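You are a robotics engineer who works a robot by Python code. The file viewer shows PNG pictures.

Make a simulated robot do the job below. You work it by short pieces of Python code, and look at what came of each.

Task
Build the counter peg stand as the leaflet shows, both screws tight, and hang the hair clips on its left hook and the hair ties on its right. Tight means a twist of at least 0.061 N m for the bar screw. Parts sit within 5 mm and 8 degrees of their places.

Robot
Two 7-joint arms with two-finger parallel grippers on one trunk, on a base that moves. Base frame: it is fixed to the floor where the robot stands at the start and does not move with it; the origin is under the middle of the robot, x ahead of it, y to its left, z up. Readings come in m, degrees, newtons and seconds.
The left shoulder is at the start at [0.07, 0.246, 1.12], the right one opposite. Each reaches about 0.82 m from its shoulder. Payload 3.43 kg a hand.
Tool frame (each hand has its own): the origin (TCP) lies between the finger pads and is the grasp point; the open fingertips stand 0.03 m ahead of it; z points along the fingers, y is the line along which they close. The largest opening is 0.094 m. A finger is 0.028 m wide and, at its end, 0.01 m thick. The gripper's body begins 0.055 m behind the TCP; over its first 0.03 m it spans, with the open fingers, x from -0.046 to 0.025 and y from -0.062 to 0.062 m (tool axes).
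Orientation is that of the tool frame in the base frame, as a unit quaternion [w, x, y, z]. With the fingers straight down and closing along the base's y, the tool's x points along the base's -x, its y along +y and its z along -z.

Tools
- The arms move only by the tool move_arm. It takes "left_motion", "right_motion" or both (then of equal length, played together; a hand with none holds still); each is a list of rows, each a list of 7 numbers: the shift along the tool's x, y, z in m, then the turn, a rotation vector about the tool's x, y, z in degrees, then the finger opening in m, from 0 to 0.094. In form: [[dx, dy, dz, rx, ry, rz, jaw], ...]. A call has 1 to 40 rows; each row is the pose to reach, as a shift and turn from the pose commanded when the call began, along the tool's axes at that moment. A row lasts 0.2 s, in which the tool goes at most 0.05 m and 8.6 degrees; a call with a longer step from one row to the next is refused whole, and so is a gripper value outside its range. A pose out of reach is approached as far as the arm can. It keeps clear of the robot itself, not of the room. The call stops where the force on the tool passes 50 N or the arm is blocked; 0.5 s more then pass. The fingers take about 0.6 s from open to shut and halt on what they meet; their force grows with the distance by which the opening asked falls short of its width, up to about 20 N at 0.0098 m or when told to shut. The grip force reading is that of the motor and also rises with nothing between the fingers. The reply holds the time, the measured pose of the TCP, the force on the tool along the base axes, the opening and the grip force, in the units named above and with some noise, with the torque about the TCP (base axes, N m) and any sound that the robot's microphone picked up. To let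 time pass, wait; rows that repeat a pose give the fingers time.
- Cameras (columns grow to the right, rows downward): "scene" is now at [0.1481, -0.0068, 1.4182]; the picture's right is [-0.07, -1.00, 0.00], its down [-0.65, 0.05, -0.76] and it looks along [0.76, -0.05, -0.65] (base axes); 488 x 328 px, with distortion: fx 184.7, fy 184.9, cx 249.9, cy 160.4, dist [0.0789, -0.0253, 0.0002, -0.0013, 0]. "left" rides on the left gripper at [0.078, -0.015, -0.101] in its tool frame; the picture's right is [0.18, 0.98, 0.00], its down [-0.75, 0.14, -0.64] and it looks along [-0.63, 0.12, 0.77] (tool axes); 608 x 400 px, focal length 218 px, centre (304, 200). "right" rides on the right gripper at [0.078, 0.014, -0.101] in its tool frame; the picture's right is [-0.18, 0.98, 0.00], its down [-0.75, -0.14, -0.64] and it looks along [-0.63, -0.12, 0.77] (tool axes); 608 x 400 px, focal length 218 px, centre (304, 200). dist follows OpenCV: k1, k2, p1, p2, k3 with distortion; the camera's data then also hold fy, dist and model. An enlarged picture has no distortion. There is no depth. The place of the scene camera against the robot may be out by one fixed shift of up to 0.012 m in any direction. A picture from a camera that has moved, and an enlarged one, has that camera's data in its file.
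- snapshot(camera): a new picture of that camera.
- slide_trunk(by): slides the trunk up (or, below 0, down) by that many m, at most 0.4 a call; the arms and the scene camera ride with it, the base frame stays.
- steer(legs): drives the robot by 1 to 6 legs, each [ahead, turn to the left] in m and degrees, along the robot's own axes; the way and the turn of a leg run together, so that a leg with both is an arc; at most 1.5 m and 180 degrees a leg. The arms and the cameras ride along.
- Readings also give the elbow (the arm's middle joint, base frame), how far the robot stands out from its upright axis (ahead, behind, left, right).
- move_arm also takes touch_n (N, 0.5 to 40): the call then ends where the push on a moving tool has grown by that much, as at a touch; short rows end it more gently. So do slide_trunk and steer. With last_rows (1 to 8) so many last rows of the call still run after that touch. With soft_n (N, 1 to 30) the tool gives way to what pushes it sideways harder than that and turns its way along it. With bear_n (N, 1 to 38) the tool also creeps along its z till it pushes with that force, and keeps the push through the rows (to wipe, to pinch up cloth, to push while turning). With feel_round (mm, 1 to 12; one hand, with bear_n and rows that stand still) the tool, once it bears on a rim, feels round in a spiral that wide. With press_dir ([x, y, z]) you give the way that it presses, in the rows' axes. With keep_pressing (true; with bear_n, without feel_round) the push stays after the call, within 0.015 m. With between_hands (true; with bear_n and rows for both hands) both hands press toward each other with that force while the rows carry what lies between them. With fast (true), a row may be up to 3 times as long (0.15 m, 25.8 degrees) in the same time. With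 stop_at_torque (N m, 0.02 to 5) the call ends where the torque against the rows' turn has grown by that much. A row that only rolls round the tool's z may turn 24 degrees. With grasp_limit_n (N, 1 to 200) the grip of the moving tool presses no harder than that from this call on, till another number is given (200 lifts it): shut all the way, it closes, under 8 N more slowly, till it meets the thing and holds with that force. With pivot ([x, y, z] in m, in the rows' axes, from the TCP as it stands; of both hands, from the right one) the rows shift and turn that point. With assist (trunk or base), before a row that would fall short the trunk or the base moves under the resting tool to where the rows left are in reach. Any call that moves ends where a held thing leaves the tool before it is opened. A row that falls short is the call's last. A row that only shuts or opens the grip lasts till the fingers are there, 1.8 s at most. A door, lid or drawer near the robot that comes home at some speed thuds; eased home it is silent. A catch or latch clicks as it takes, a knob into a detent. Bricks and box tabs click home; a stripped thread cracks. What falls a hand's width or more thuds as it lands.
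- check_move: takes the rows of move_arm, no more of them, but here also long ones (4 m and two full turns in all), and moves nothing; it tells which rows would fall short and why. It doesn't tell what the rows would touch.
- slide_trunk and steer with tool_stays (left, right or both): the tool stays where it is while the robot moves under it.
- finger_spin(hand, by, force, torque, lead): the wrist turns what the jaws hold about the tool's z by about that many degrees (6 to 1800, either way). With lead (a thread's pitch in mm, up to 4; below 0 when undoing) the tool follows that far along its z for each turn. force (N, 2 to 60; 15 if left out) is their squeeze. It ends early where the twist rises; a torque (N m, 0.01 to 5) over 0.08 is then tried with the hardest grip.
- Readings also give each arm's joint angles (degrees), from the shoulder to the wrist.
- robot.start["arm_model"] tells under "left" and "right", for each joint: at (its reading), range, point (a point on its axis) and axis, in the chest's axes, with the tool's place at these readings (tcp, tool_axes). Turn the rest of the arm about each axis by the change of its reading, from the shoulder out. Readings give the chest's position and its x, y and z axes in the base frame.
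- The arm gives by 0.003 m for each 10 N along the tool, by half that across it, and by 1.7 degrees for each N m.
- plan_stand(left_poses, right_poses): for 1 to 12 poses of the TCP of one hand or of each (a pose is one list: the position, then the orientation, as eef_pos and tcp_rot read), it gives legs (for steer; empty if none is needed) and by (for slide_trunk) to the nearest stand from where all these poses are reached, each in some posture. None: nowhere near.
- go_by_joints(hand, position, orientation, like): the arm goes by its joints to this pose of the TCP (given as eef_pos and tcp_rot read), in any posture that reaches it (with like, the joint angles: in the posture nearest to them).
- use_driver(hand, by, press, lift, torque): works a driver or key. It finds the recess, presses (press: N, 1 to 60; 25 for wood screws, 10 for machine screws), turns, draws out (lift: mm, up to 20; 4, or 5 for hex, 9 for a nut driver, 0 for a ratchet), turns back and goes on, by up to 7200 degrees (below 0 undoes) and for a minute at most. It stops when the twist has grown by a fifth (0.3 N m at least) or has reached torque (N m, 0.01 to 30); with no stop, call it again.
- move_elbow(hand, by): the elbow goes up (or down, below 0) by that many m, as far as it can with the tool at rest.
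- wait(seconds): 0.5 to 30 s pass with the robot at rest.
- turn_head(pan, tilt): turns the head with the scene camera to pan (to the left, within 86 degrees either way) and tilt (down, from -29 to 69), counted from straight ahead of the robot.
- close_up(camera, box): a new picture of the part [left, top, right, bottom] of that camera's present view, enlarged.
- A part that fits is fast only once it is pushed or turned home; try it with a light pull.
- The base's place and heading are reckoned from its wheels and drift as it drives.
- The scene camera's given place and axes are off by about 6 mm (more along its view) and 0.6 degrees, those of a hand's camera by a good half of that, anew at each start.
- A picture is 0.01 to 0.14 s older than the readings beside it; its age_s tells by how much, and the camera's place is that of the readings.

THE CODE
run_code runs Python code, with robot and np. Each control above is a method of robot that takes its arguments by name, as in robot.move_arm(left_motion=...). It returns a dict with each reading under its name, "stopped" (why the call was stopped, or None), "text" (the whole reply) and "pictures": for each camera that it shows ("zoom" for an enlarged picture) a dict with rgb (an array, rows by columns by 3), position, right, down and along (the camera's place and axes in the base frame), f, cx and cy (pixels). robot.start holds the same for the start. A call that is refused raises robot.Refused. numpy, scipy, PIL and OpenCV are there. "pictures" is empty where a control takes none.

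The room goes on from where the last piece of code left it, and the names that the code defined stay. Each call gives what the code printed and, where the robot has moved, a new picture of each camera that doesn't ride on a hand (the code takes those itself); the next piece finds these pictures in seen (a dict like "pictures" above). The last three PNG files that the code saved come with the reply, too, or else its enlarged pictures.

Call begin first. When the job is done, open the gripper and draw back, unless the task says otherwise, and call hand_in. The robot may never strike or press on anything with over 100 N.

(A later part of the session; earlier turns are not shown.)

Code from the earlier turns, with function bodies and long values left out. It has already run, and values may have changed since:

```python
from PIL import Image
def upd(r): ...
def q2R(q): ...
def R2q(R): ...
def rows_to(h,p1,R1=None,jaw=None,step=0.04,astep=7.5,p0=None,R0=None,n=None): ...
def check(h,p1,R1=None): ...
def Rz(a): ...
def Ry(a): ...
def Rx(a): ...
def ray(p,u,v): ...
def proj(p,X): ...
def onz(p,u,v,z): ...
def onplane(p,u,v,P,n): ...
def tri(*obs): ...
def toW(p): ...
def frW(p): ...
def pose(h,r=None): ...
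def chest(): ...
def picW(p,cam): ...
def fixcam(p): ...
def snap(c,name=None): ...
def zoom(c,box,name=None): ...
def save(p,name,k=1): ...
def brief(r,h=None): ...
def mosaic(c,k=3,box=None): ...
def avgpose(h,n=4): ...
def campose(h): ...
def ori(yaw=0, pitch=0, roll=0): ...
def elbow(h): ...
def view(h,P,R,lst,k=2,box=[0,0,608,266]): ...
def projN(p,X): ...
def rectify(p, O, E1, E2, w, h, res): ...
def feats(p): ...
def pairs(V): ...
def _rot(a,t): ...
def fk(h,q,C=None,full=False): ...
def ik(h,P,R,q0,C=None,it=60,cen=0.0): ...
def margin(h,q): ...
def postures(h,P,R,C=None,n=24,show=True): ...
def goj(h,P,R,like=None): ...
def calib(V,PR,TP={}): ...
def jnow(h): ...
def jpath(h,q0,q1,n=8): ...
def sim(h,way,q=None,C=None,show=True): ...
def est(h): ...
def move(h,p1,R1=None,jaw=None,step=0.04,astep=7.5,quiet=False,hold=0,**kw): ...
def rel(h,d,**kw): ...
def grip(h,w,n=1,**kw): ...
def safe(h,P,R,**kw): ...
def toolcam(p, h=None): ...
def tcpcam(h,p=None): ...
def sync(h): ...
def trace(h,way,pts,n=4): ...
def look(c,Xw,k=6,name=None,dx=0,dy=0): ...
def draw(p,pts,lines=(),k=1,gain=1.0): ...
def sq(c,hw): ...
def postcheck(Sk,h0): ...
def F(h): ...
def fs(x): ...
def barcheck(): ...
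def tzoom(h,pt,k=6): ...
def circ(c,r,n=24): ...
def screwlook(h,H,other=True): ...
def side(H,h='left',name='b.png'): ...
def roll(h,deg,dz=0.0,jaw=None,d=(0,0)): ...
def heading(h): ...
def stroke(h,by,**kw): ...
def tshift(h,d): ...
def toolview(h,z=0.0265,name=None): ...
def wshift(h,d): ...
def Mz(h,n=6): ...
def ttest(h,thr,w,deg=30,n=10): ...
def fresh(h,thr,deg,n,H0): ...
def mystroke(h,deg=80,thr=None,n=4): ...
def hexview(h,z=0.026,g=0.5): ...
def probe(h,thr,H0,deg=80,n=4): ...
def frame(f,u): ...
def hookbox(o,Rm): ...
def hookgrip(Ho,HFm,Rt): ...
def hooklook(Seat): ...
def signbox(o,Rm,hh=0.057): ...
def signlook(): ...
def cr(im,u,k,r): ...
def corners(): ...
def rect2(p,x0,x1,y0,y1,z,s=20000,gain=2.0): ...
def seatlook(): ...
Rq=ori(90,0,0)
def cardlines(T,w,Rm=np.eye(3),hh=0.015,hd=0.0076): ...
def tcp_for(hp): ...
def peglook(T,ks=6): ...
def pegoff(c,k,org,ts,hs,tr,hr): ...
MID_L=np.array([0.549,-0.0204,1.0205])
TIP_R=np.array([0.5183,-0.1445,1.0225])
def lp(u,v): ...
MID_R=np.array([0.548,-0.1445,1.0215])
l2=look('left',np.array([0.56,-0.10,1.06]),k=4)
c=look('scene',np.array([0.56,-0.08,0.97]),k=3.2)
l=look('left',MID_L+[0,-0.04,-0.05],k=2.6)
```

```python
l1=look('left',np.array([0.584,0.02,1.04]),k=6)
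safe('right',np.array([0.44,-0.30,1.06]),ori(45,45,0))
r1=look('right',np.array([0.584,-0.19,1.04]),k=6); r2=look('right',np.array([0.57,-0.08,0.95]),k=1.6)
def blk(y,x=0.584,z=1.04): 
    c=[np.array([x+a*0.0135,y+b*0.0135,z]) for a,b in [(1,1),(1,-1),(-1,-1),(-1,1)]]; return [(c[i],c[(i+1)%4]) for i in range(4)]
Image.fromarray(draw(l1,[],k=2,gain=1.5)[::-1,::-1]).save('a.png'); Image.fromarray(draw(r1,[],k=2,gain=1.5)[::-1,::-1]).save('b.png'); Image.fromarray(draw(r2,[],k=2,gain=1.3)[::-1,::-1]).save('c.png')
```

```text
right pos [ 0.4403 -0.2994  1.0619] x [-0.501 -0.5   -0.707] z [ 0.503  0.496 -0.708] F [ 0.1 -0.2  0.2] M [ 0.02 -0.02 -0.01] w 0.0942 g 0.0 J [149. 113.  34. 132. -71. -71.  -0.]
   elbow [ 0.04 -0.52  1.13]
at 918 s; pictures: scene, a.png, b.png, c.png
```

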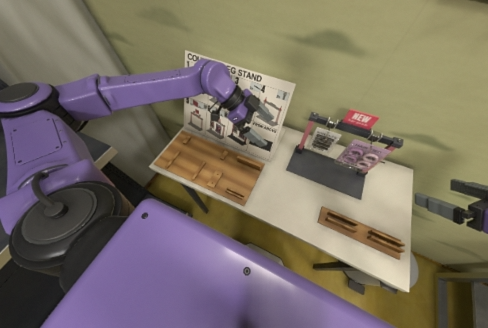

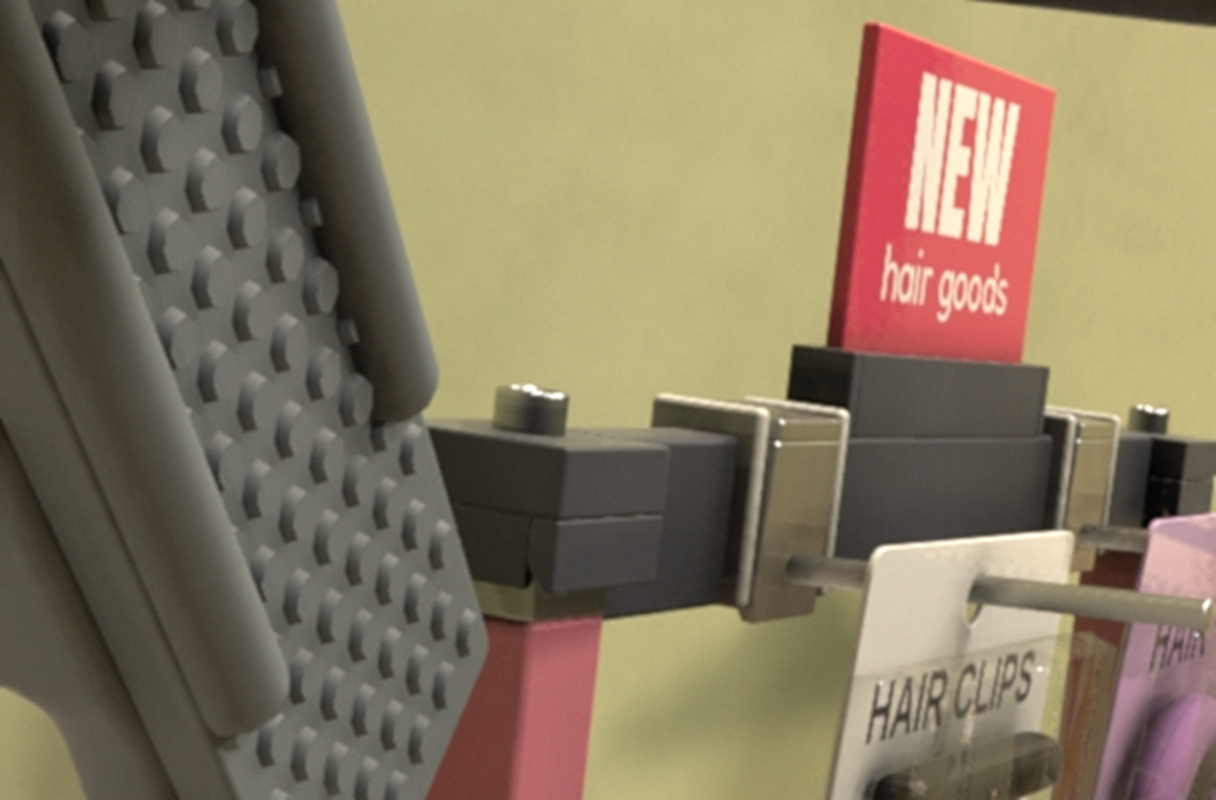

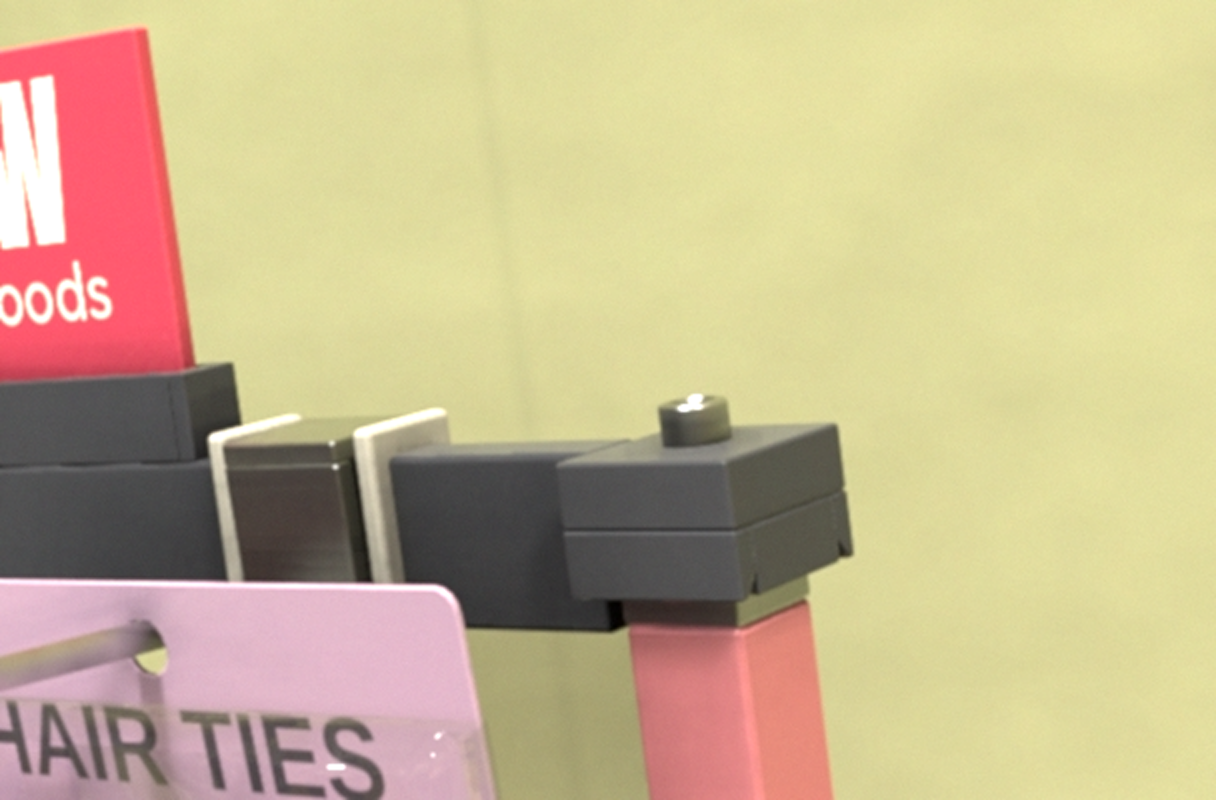

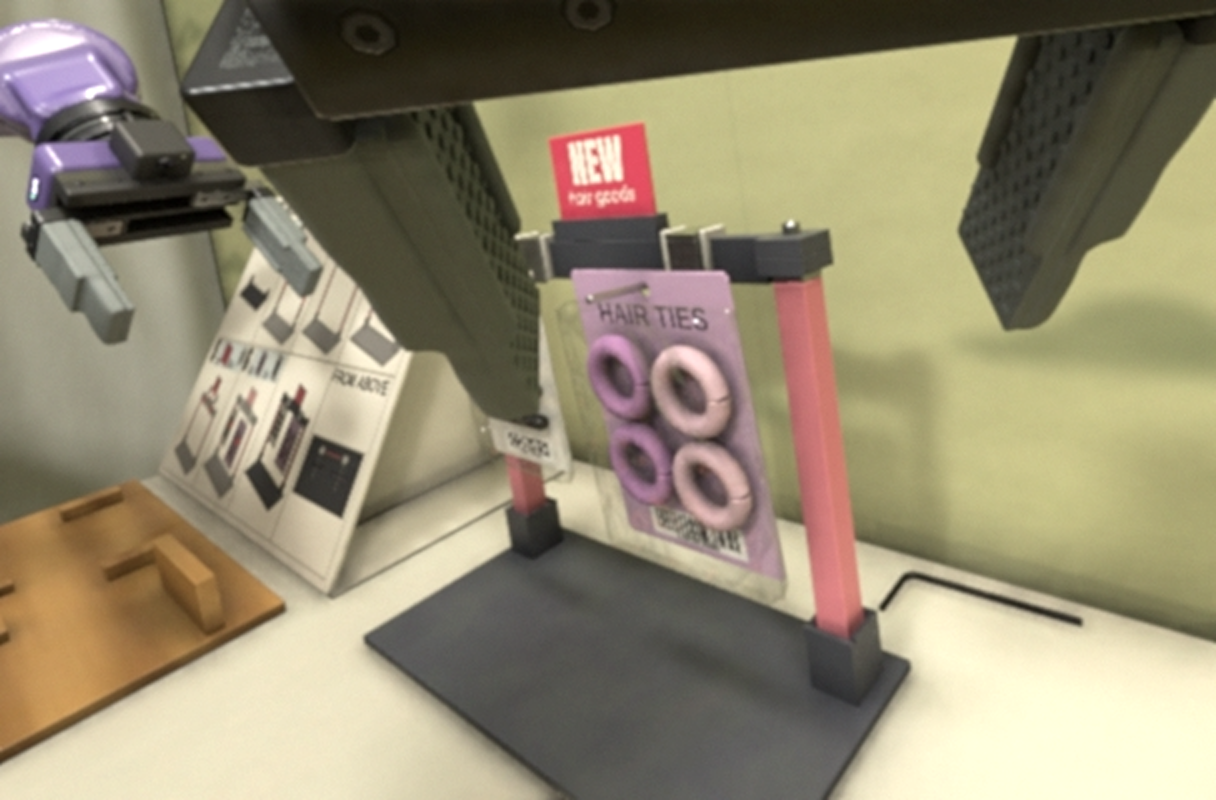

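```python
def uf(u,v): return ((1216-u)/2,(800-v)/2)
print('left screw top',onplane(l1,*uf(532,389),np.array([0.584,0.037,1.04]),np.array([0,1,0])))
print('right screw top (left cam)',onplane(l1,*uf(1150,408),np.array([0.5835,-0.2025,1.04]),np.array([0,1,0])))
print('right screw top (right cam)',onplane(r1,*uf(693,402),np.array([0.5835,-0.2025,1.04]),np.array([0.8,0.6,0])))
safe('left',np.array([0.44,0.19,1.08]),ori(250,10,0))
safe('left',np.array([0.40,0.20,1.12]),ori(180,0,0))
c=look('scene',np.array([0.56,0.32,0.93]),k=3.4); Image.fromarray(draw(c,[],k=3,gain=1.3)).save('c.png')
lf=mosaic('left',2,[0,0,608,266]); Image.fromarray(draw(lf,[],k=1.2,gain=1.2)).save('a.png')
```

```text
left screw top [0.5845 0.037  1.0414]
right screw top (left cam) [ 0.5829 -0.2025  1.0416]
right screw top (right cam) [ 0.5836 -0.2026  1.0396]
left pos [0.4407 0.1902 1.0816] x [ 0.332  0.927 -0.173] z [-0.057 -0.163 -0.985] F [0.3 0.  0.6] M [ 0.02  0.   -0.03] w 0.0942 g 0.0 J [102.  60.  84. 116.  73. 104.  94.]
   elbow [0.24 0.48 1.26]
left pos [0.3976 0.1994 1.1206] x [ 1.    -0.007  0.002] z [ 0.002  0.    -1.   ] F [ 0.3  0.1 -0.3] M [-0.03 -0.02  0.02] w 0.0942 g 0.1 J [115.  61.  80. 125.  69. 113.  26.]
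   elbow [0.22 0.48 1.29]
at 923 s; pictures: scene, c.png, a.png
```

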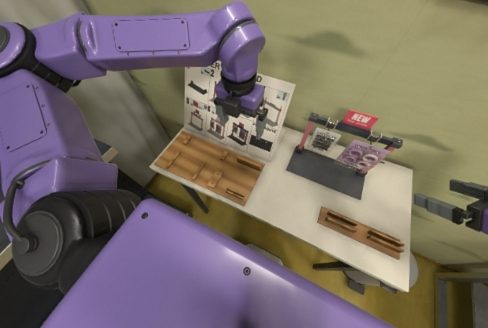

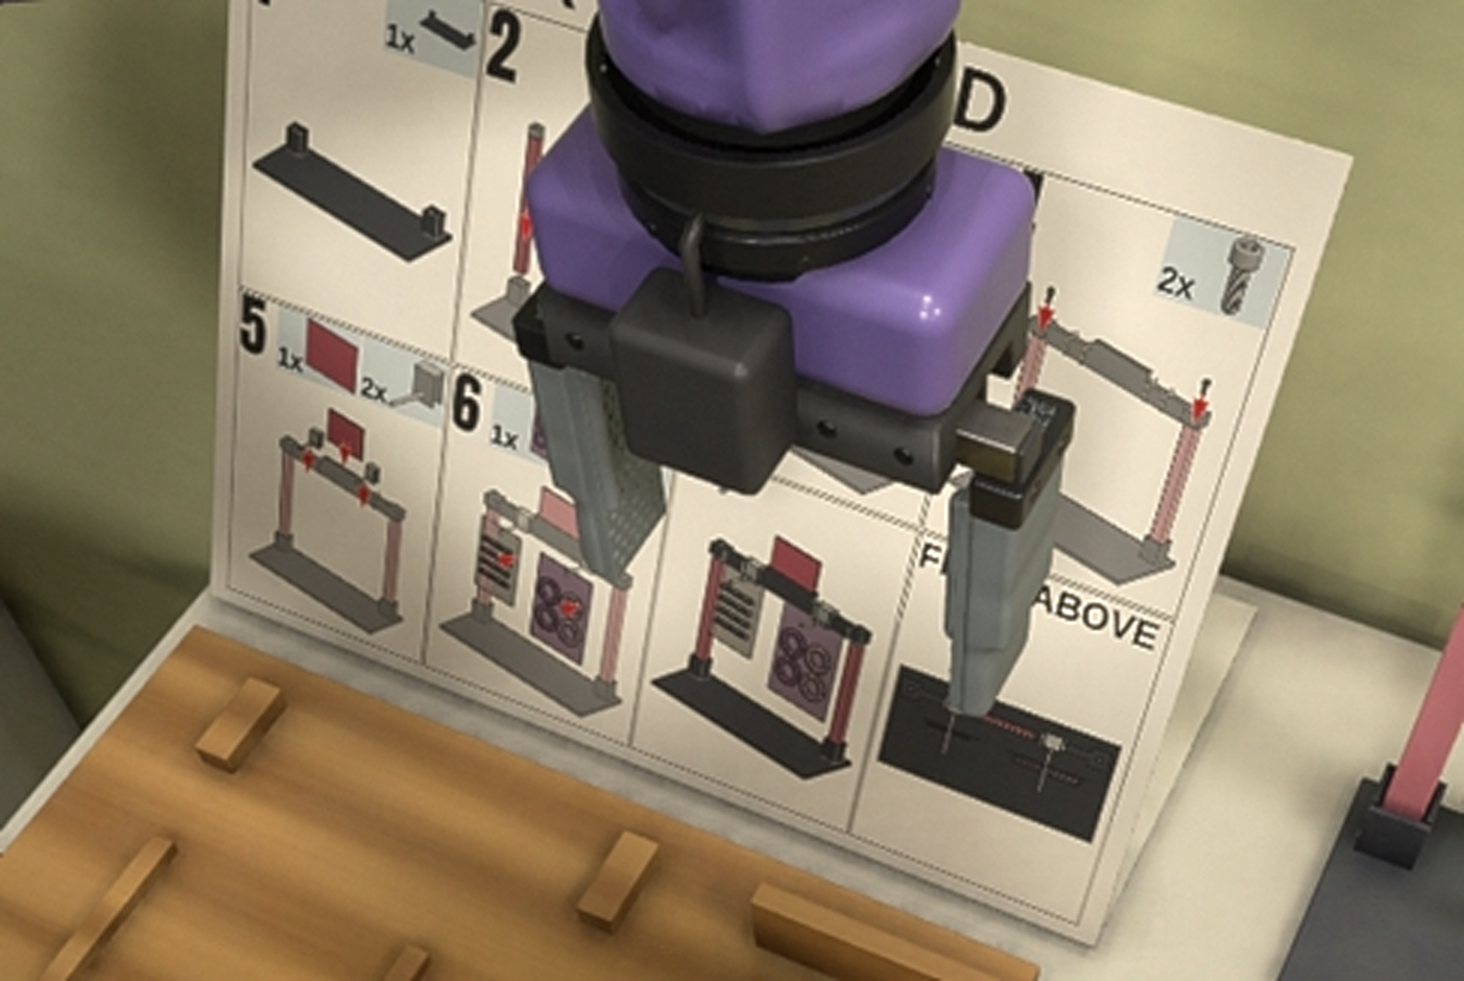

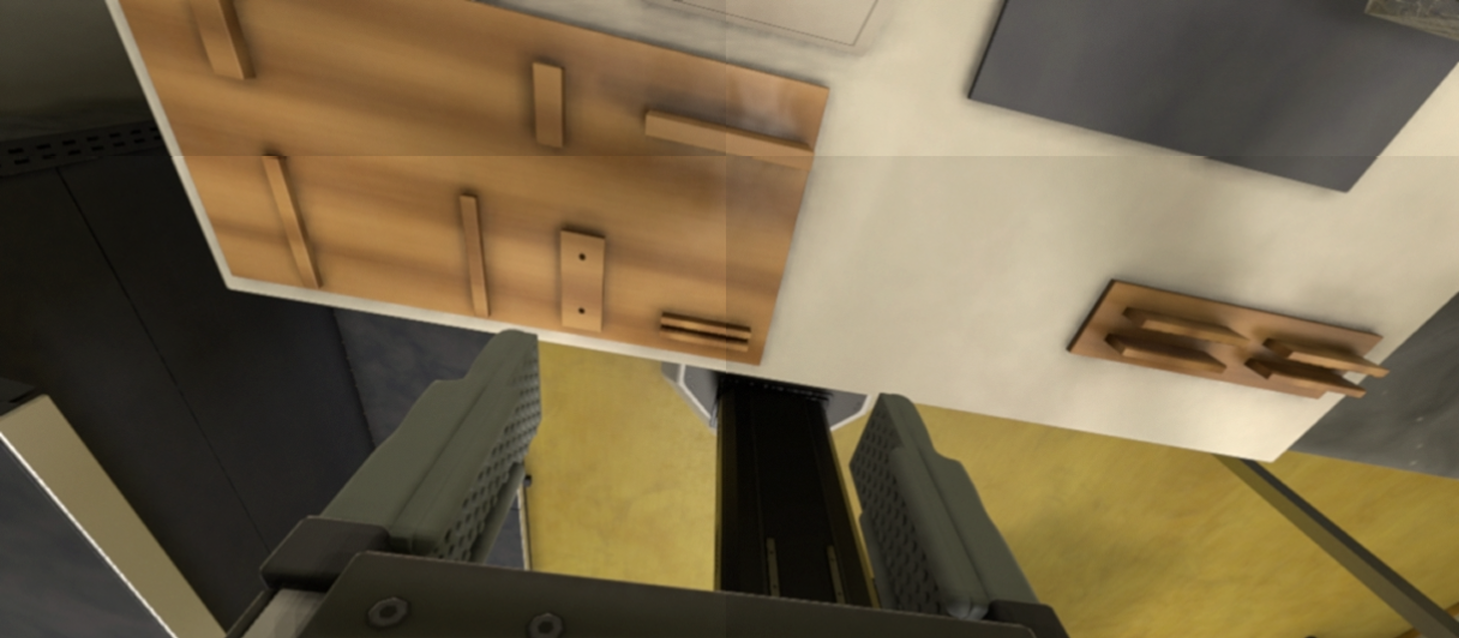

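```python
safe('left',np.array([0.40,0.30,1.14]),ori(180,0,0))
c=look('scene',np.array([0.535,0.17,0.88]),k=6)
O=np.array([0.505,0.113,0.82]); E2=np.array([0.14,0,0.27]); E2/=np.linalg.norm(E2)
im,ok=rectify(c,O+[0,0.125,0]+E2*0.12,[0,-1,0],-E2,0.125,0.11,0.00011)
Image.fromarray(np.clip(255*(im/255.*1.6)**0.7,0,255).astype(np.uint8)).save('c.png')
s=look('scene',np.array([0.56,-0.08,0.99]),k=4.5); Image.fromarray(draw(s,[],k=2.5,gain=1.3)).save('b.png')
ts=s
```

```text
left pos [0.3957 0.2978 1.1401] x [ 1.    -0.005 -0.002] z [-0.002 -0.002 -1.   ] F [0.2 0.3 0.6] M [-0.01  0.01  0.01] w 0.0942 g 0.1 J [123.  77.  74. 124.  63. 123.   4.]
   elbow [0.15 0.52 1.27]
at 924 s; pictures: scene, c.png, b.png
```

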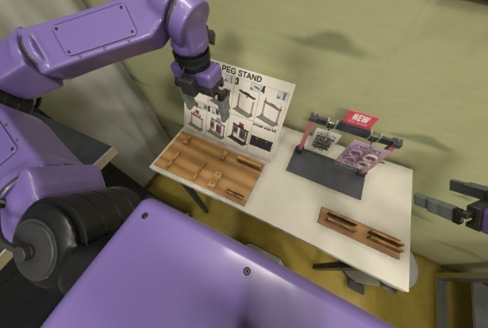

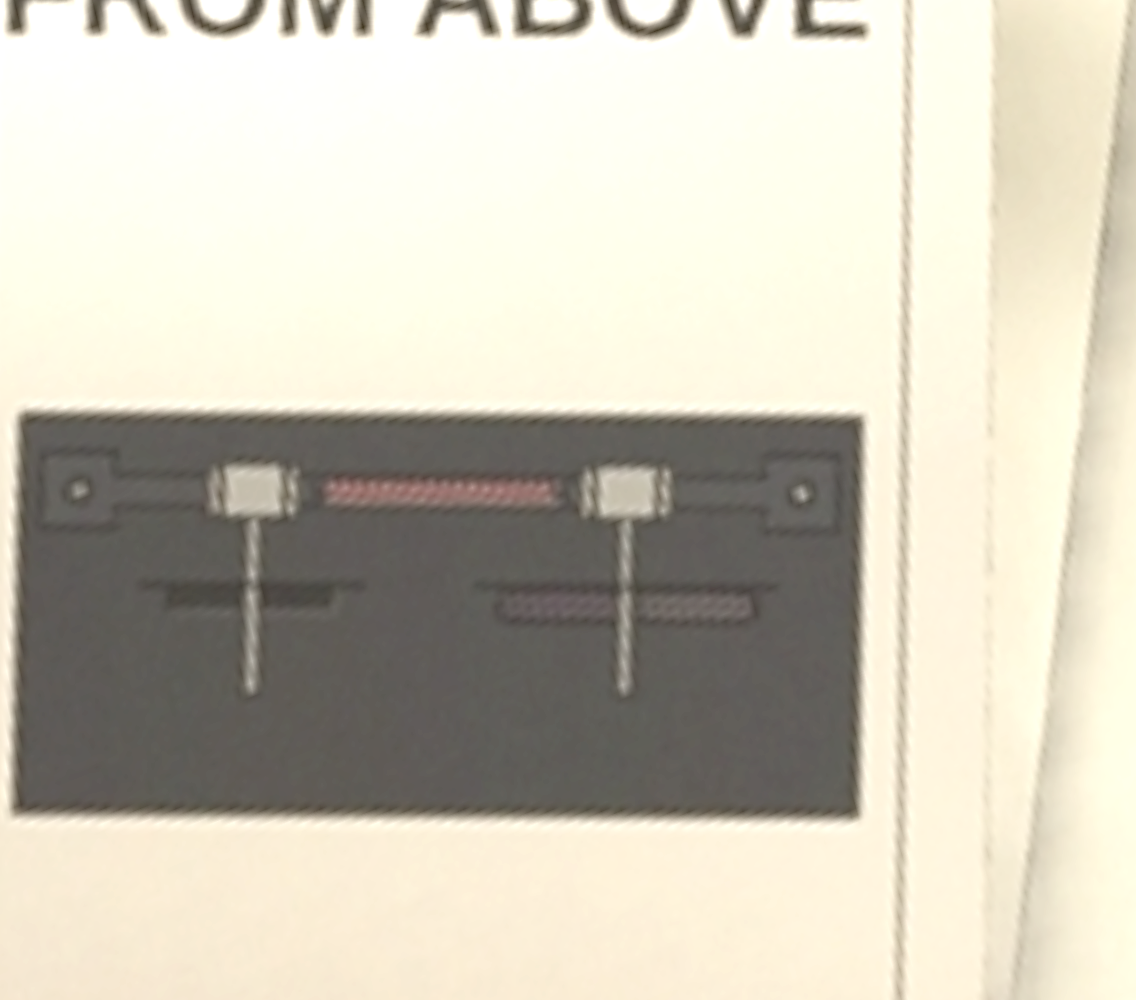

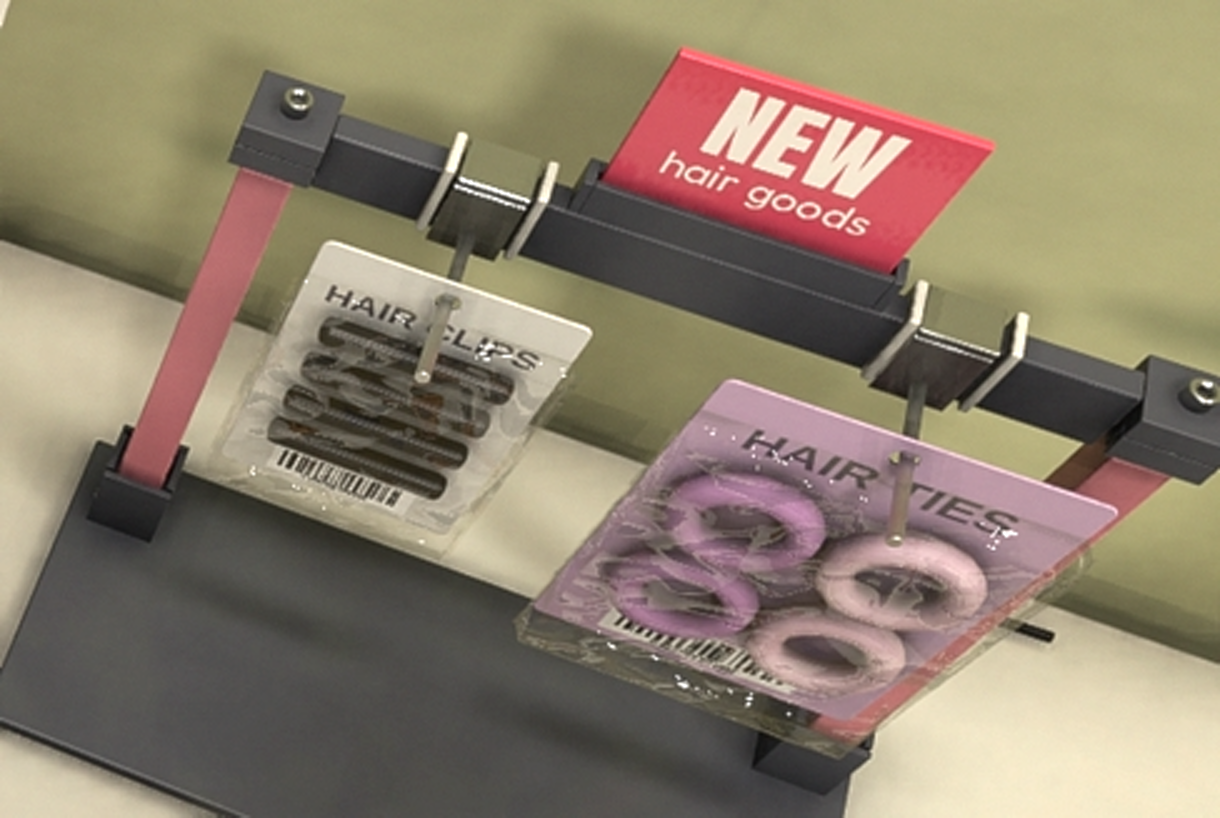

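```python
for nm,(u,v),y,z in [('clips',(448,303),-0.0204,1.0190),('ties',(905,460),-0.1442,1.0205)]:
    p=onz(ts,u/2.5,v/2.5,z); print(nm,p,'before bar centre mm',round((0.5838-p[0])*1000,1))
for nm,a,b,z in [('clips',(327,240),(594,327),1.0266),('ties',(729,378),(1120,508),1.028)]:
    A=onz(ts,a[0]/2.5,a[1]/2.5,z); B=onz(ts,b[0]/2.5,b[1]/2.5,z); print(nm,A,B,'yaw',np.degrees(np.arctan2(A[0]-B[0],A[1]-B[1])))
r=upd(robot.wait(seconds=5)); print(r['text'][:900])
s=look('scene',np.array([0.56,-0.08,0.97]),k=3.4); Image.fromarray(draw(s,[],k=2.5,gain=1.3)).save('b.png')
```

```text
clips [ 0.5497 -0.0213  1.019 ] before bar centre mm 34.1
ties [ 0.547  -0.1434  1.0205] before bar centre mm 36.8
clips [0.5505 0.0157 1.0266] [ 0.5511 -0.0582  1.0266] yaw -0.4915732858665033
ties [ 0.5477 -0.0941  1.028 ] [ 0.5478 -0.1926  1.028 ] yaw -0.04884833956485514
time: 928.9
left_eef_pos: [0.6075, 0.1087, 1.1402]
left_tcp_rot: [-0.001, 0.999, -0.053, 0.0]
left_contact_force: [0.5, 0.1, -0.4]
left_mean force: [-0.04, -0.04, -0.08]
left_moment: [0.01, 0.0, 0.02]
left_width: 0.0942
left_gripper_force: 0.0
left_joint angles: [123.4, 76.8, 73.8, 124.0, 62.4, 123.5, 4.4]
left_elbow: [0.3886, 0.3584, 1.2675]
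right_eef_pos: [0.589, -0.4912, 1.0618]
right_tcp_rot: [0.361, -0.31, 0.871, 0.126]
right_contact_force: [0.1, 0.8, 0.1]
right_mean force: [-0.06, 0.0, 0.0]
right_moment: [-0.01, -0.01, -0.01]
right_width: 0.0942
right_gripper_force: 0.0
right_joint angles: [149.1, 112.8, 33.5, 131.4, -70.9, -70.8, -0.4]
right_elbow: [0.1649, -0.6684, 1.1252]
trunk travel left (down, up): [-0.802, 0.038]
robot x, y, heading: [0.1838, -0.1457, -6.1]
stands out: [0.503, 0.272, 0.591, 0.595]
chest position: [0.1829, -0.1471, 1.2232]
chest axes: [[0.9944, -0.1054, -0.00
at 929 s; pictures: scene, b.png
```

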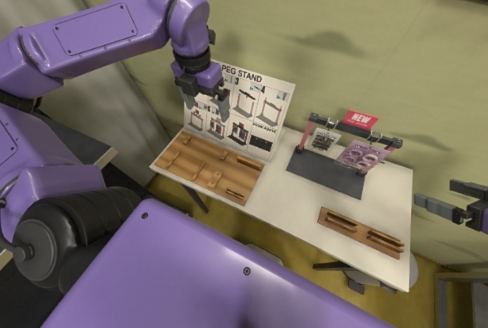

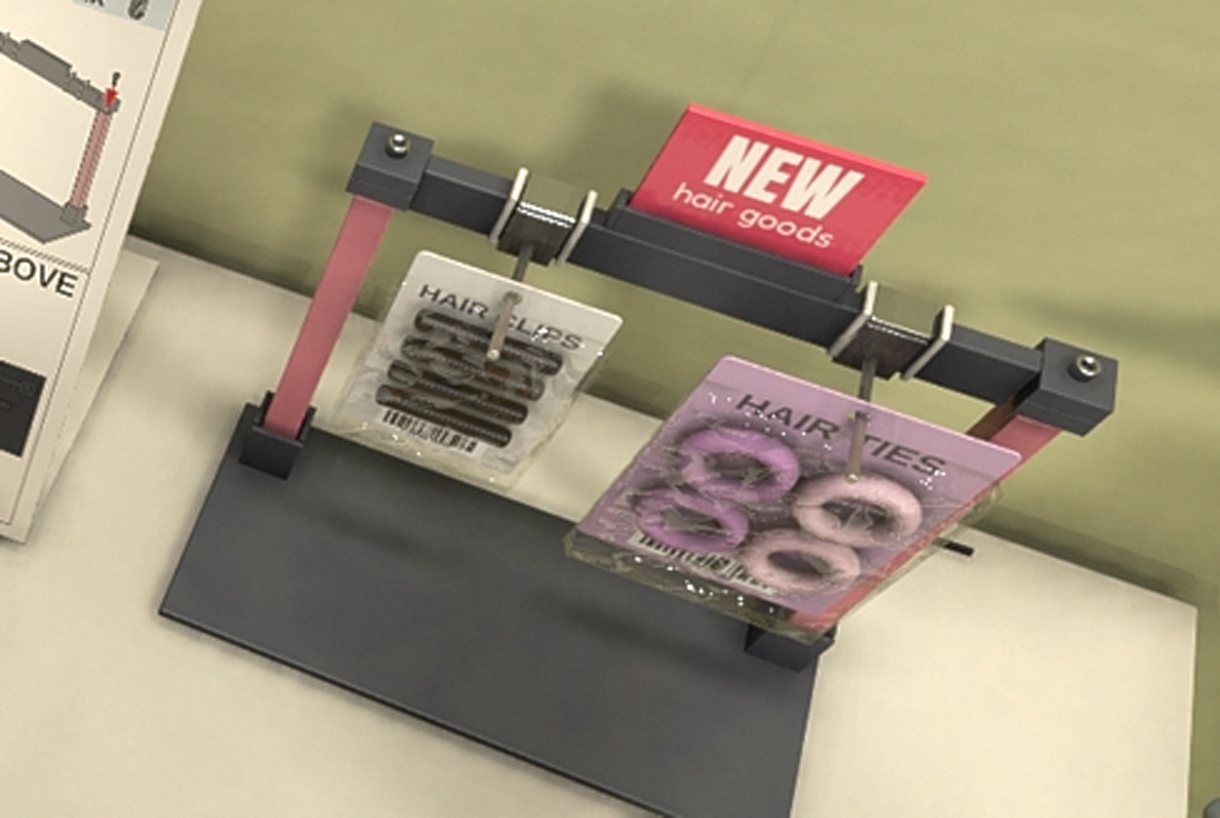

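```python
n=np.array([0,1,0])
for nm,y,a,b in [('ties',-0.0942,(660,229),(585,592)),('clips',0.0176,(539,240),(471,645))]:
    A=onplane(l,*uf(*a),np.array([0,y,0]),n); B=onplane(l,*uf(*b),np.array([0,y,0]),n)
    print(nm,A,B,'lean',np.degrees(np.arctan2(B[0]-A[0],A[2]-B[2])),'centre before bar',0.5838-(A[0]+B[0])/2)
print('post', onplane(l,*uf(383,272),np.array([0,0.045,0]),n), onplane(l,*uf(330,790),np.array([0,0.045,0]),n))
```

```text
ties [ 0.5486 -0.0942  1.0274] [ 0.5593 -0.0942  0.8889] lean 4.408700686233035 centre before bar 0.029862855801254584
clips [0.5493 0.0176 1.028 ] [0.555  0.0176 0.9139] lean 2.8649360867521194 centre before bar 0.03165305450161071
post [0.579  0.045  1.0166] [0.5783 0.045  0.8789]
at 929 s; pictures: none, as the robot has not moved
```

```python
safe('right',np.array([0.43,-0.28,1.08]),ori(70,20,0),jaw=0.015)
safe('right',np.array([0.48,-0.124,1.075]),Rq)
move('right',np.array([0.548,-0.1215,1.069]),Rq,step=0.008,touch_n=3)
k,tc=tzoom('right',[0.02,0,0.04],k=4)
Image.fromarray(draw(tc,[np.array([0.0228,0,0.0486])],[(np.array([-0.0265,0,0.041]),np.array([0.073,0,0.041]))],k=2,gain=1.2)).save('a.png')
```

```text
right pos [ 0.4296 -0.2782  1.0788] x [-0.319 -0.884 -0.343] z [ 0.115  0.323 -0.94 ] F [-0.1  0.9  1.1] M [ 0.01 -0.02  0.02] w 0.0152 g 0.1 J [151.  78.  32. 123. -46. -82. -11.]
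   elbow [ 0.13 -0.53  1.27]
right pos [ 0.475  -0.127   1.0746] x [ 0.001 -1.     0.004] z [ 0.002 -0.004 -1.   ] F [-0.3  0.4  0.4] M [-0.    0.01 -0.01] w 0.0152 g 0.1 J [132.  29.  48. 106. -35. -78. -13.]
   elbow [ 0.28 -0.37  1.39]
right pos [ 0.5529 -0.1207  1.0701] x [ 0.004 -1.     0.001] z [ 0.001 -0.001 -1.   ] F [ 0.4  0.3 -0.1] M [ 0.    0.   -0.01] w 0.0152 g 0.0 J [123.  22.  50.  86. -31. -83. -20.]
at 935 s; pictures: scene, a.png
```

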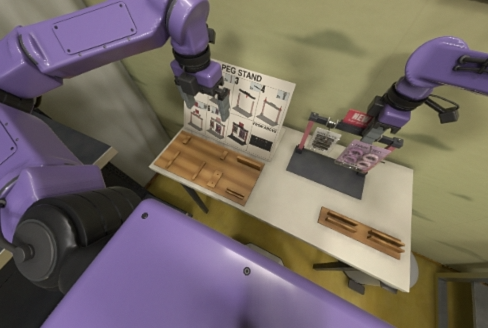

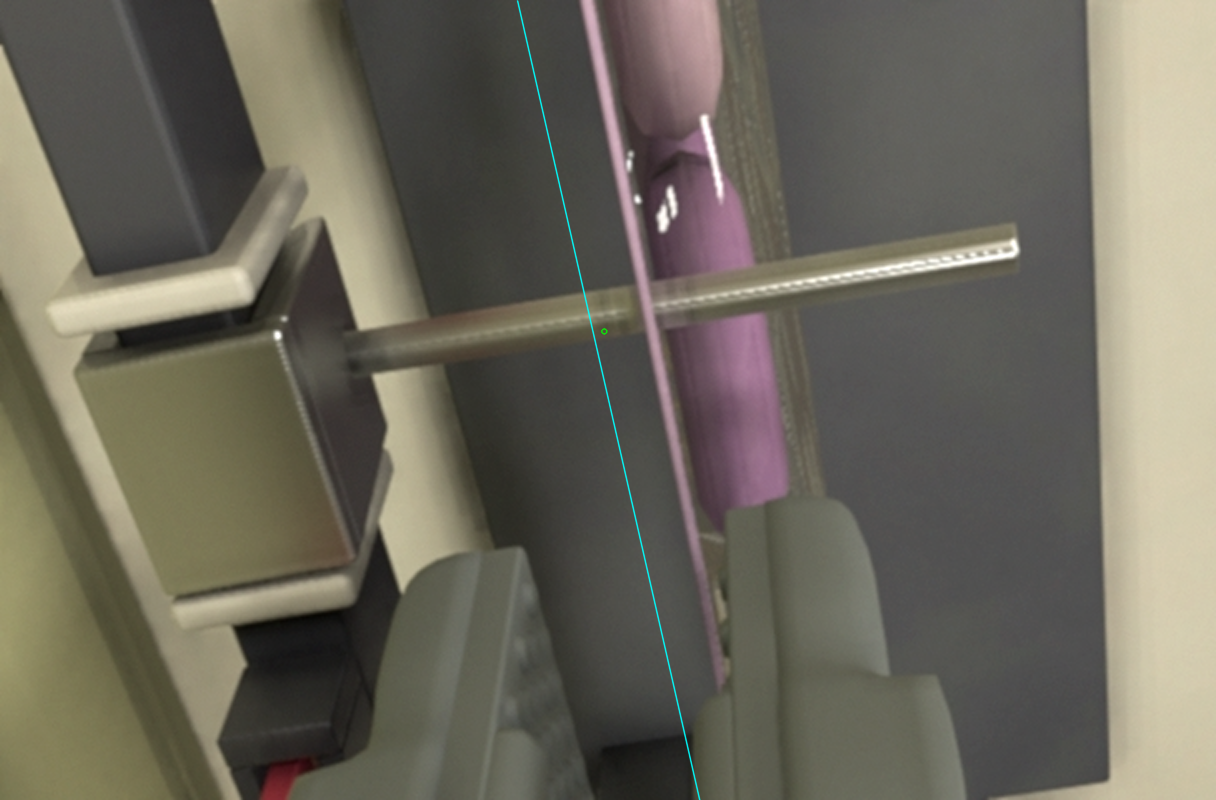

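```python
root=onz(tc,352/2,354/2,0.0505); tipp=onz(tc,1017/2,247/2,0.0465); e=[onz(tc,u/2,v/2,0.0415) for u,v in [(589,0),(648,305),(720,690)]]
print(root,tipp,np.round(e,4)); print('card from root',e[1][1]-root[1],'peg len',tipp[1]-root[1])
dy=e[1][1]; dx=root[0]-0.0228
P,R=est('right'); move('right',P+R@[dx,dy,0.006],R,step=0.002,hold=1)
k,tc=tzoom('right',[0.02,0,0.035],k=4)
Image.fromarray(draw(tc,[np.array([0.0228,0,0.0426])],[(np.array([-0.0265,0,0.0355]),np.array([0.073,0,0.0355]))],k=2,gain=1.2)).save('a.png')
```

```text
[ 0.0243 -0.0222  0.0505] [0.0241 0.0348 0.0465] [[ 0.0493  0.005   0.0415]
 [ 0.0269  0.0048  0.0415]
 [-0.0098  0.0041  0.0415]]
card from root 0.026978942853324847 peg len 0.057004928799243834
right pos [ 0.5477 -0.1216  1.0624] x [ 0.004 -1.    -0.   ] z [ 0.003  0.    -1.   ] F [-0.2  0.1  0.5] M [0.02 0.   0.01] w 0.0152 g 0.1 J [123.  23.  50.  87. -32. -82. -20.]
at 936 s; pictures: scene, a.png
```

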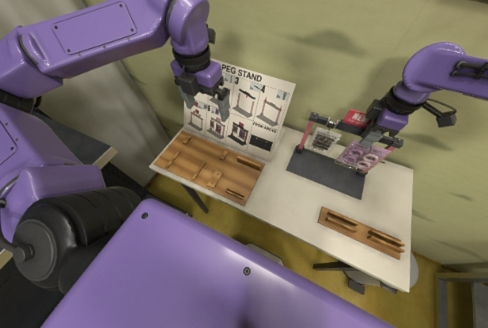

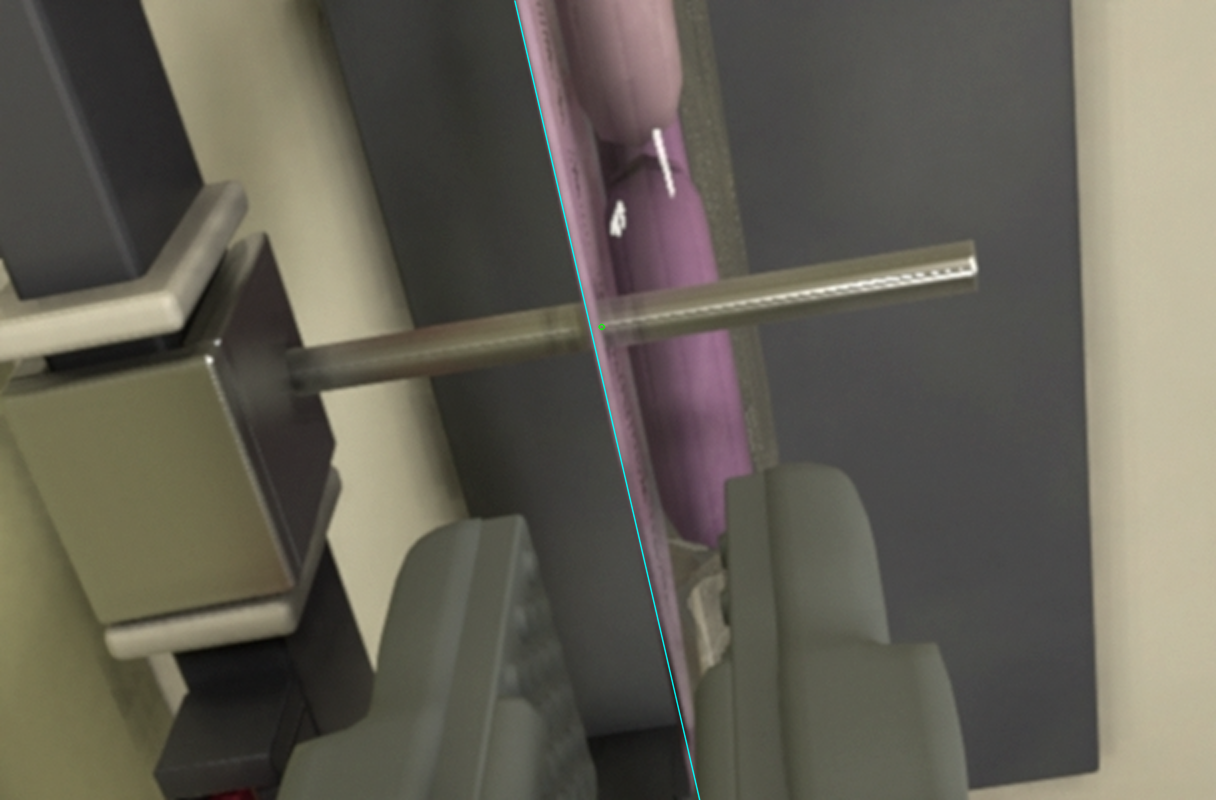

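```python
r=rel('right',(0.0,0,-0.0145),step=0.002,touch_n=3)
if not r['stopped']:
    grip('right',0.007,n=2); grip('right',0.003,n=2); grip('right',0.0)
    rel('right',(0.0,0,0.0005),step=0.0005,quiet=True)
    rel('right',(0.002,0,0),step=0.0007,touch_n=2.5)
k,tc=tzoom('right',[0.02,0,0.026],k=4)
Image.fromarray(draw(tc,[np.array([0.0228,0,0.028])],[],k=2,gain=1.2)).save('a.png')
```

```text
right pos [ 0.5474 -0.1199  1.05  ] x [ 0.004 -1.    -0.   ] z [ 0.003  0.    -1.   ] F [-0.4 -0.  -0.1] M [-0.03 -0.01 -0.02] w 0.0152 g 0.1 J [122.  22.  49.  87. -34. -80. -20.]
right pos [ 0.5475 -0.1201  1.0499] x [ 0.003 -1.    -0.006] z [-0.     0.006 -1.   ] F [ 0.1  0.7 -0.7] M [-0.02  0.01  0.03] w 0.0062 g 0.0 J [122.  22.  49.  87. -34. -80. -21.]
right pos [ 0.5477 -0.1199  1.0498] x [ 0.003 -1.    -0.006] z [-0.     0.006 -1.   ] F [-0.2  1.5  0.8] M [ 0.01 -0.02 -0.02] w 0.008 g 0.1 J [122.  22.  49.  87. -34. -80. -21.]
right pos [ 0.5479 -0.1198  1.0495] x [ 0.003 -1.    -0.006] z [-0.     0.006 -1.   ] F [ 0.1 -0.2 -0.5] M [-0.02  0.01  0.02] w 0.0003 g 20.1 J [122.  22.  49.  87. -34. -80. -21.]
right pos [ 0.5501 -0.1219  1.0506] x [ 0.003 -1.    -0.006] z [-0.     0.006 -1.   ] F [-0.4 -0.3 -0.6] M [0.   0.   0.02] w 0.0003 g 20.0 J [122.  22.  49.  86. -33. -80. -21.]
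at 942 s; pictures: scene, a.png
```

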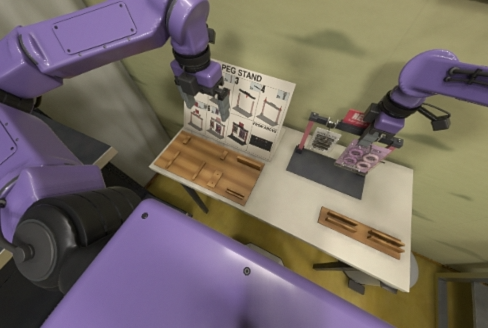

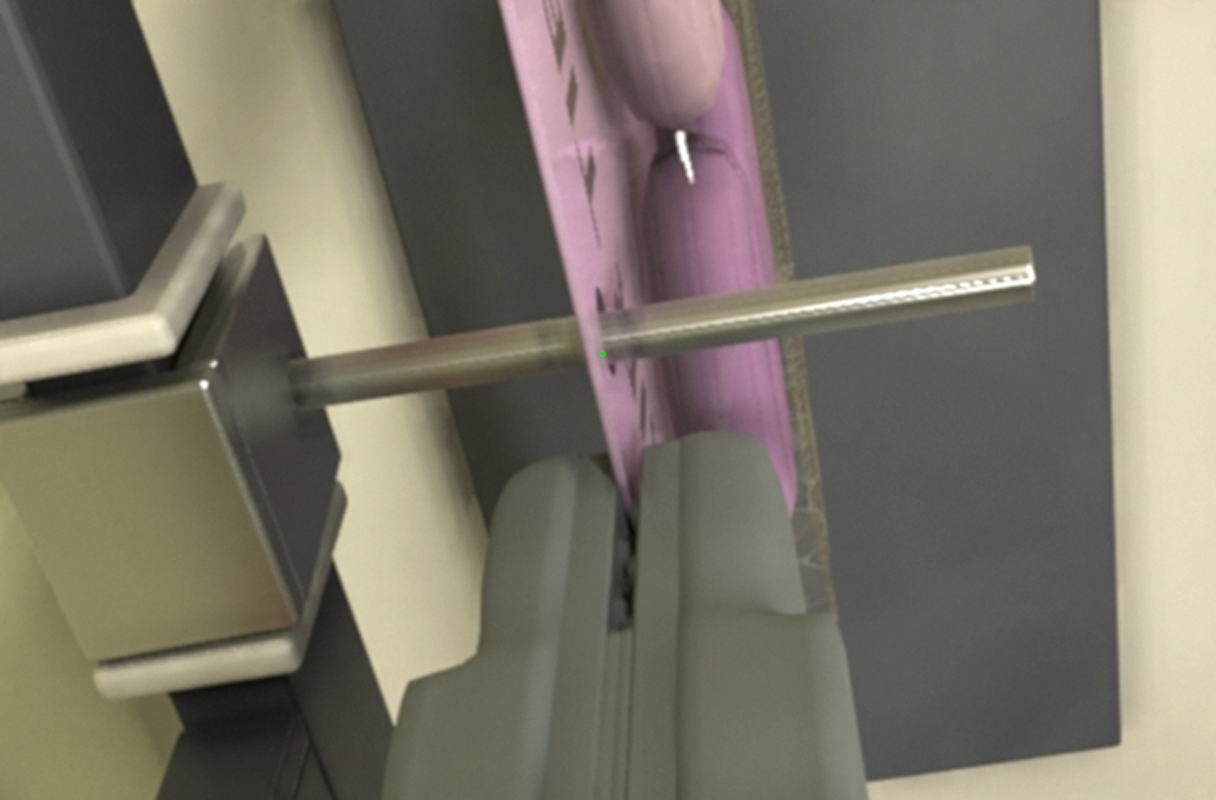

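```python
print(onz(tc,297/2,384/2,0.031))
rel('right',(0,0,-0.0007),step=0.0005,touch_n=2)
grip('right',0.004,n=3); grip('right',0.010,n=2)
rel('right',(0,0,0.019),step=0.004,touch_n=3)
k,tc=tzoom('right',[0.02,0,0.045],k=4); Image.fromarray(draw(tc,[],[],k=2,gain=1.2)).save('a.png')
rel('right',(-0.075,0,0.008),step=0.015)
safe('right',np.array([0.42,-0.30,1.09]),ori(70,20,0),jaw=0.094)
safe('right',np.array([0.42,-0.33,1.08]),ori(45,45,0))
r=upd(robot.wait(seconds=4))
s=look('scene',np.array([0.56,-0.08,0.97]),k=3.4); Image.fromarray(draw(s,[],k=2.5,gain=1.3)).save('b.png')
r2=look('right',np.array([0.57,-0.08,0.96]),k=2.2); Image.fromarray(draw(r2,[],k=2,gain=1.3)[::-1,::-1]).save('c.png')
```

```text
[ 0.0236 -0.0246  0.031 ]
right pos [ 0.551  -0.1224  1.0507] x [ 0.003 -1.    -0.006] z [-0.     0.006 -1.   ] F [-0.2 -0.3  0.9] M [-0.01  0.03  0.01] w 0.0003 g 20.0 J [122.  22.  49.  86. -33. -80. -21.]
right pos [ 0.5509 -0.1222  1.0506] x [ 0.003 -1.    -0.006] z [-0.     0.006 -1.   ] F [ 0.5  0.9 -0.1] M [-0.02 -0.   -0.01] w 0.0046 g 0.0 J [122.  22.  49.  86. -33. -80. -21.]
right pos [ 0.5512 -0.1222  1.0504] x [ 0.003 -1.    -0.006] z [-0.     0.006 -1.   ] F [0.6 0.1 0.1] M [-0.02 -0.01  0.01] w 0.0102 g 0.1 J [122.  22.  49.  86. -33. -80. -21.]
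right pos [ 0.5507 -0.1215  1.0679] x [ 0.003 -1.    -0.006] z [-0.     0.006 -1.   ] F [-0.3 -0.7  0.5] M [ 0.01 -0.01  0.  ] w 0.0102 g 0.1 J [124.  22.  49.  86. -31. -82. -21.]
right pos [ 0.475  -0.1231  1.0764] x [ 0.001 -1.    -0.007] z [ 0.001  0.007 -1.   ] F [ 0.5 -0.3  0.8] M [ 0.   -0.04 -0.02] w 0.0102 g 0.1 J [133.  29.  48. 106. -35. -78. -12.]
right pos [ 0.4144 -0.2982  1.0896] x [-0.327 -0.88  -0.344] z [ 0.118  0.323 -0.939] F [ 0.3 -0.3  0.1] M [-0.02 -0.02 -0.05] w 0.0937 g 0.1 J [154.  86.  33. 124. -44. -92.  -7.]
   elbow [ 0.11 -0.53  1.24]
right pos [ 0.4244 -0.3329  1.0792] x [-0.501 -0.504 -0.703] z [ 0.495  0.499 -0.711] F [-0.1  0.3  0.2] M [-0.02  0.02 -0.01] w 0.0937 g 0.1 J [147. 118.  43. 131. -63. -82.  -2.]
   elbow [ 0.02 -0.51  1.11]
at 954 s; pictures: scene, a.png, b.png, c.png
```

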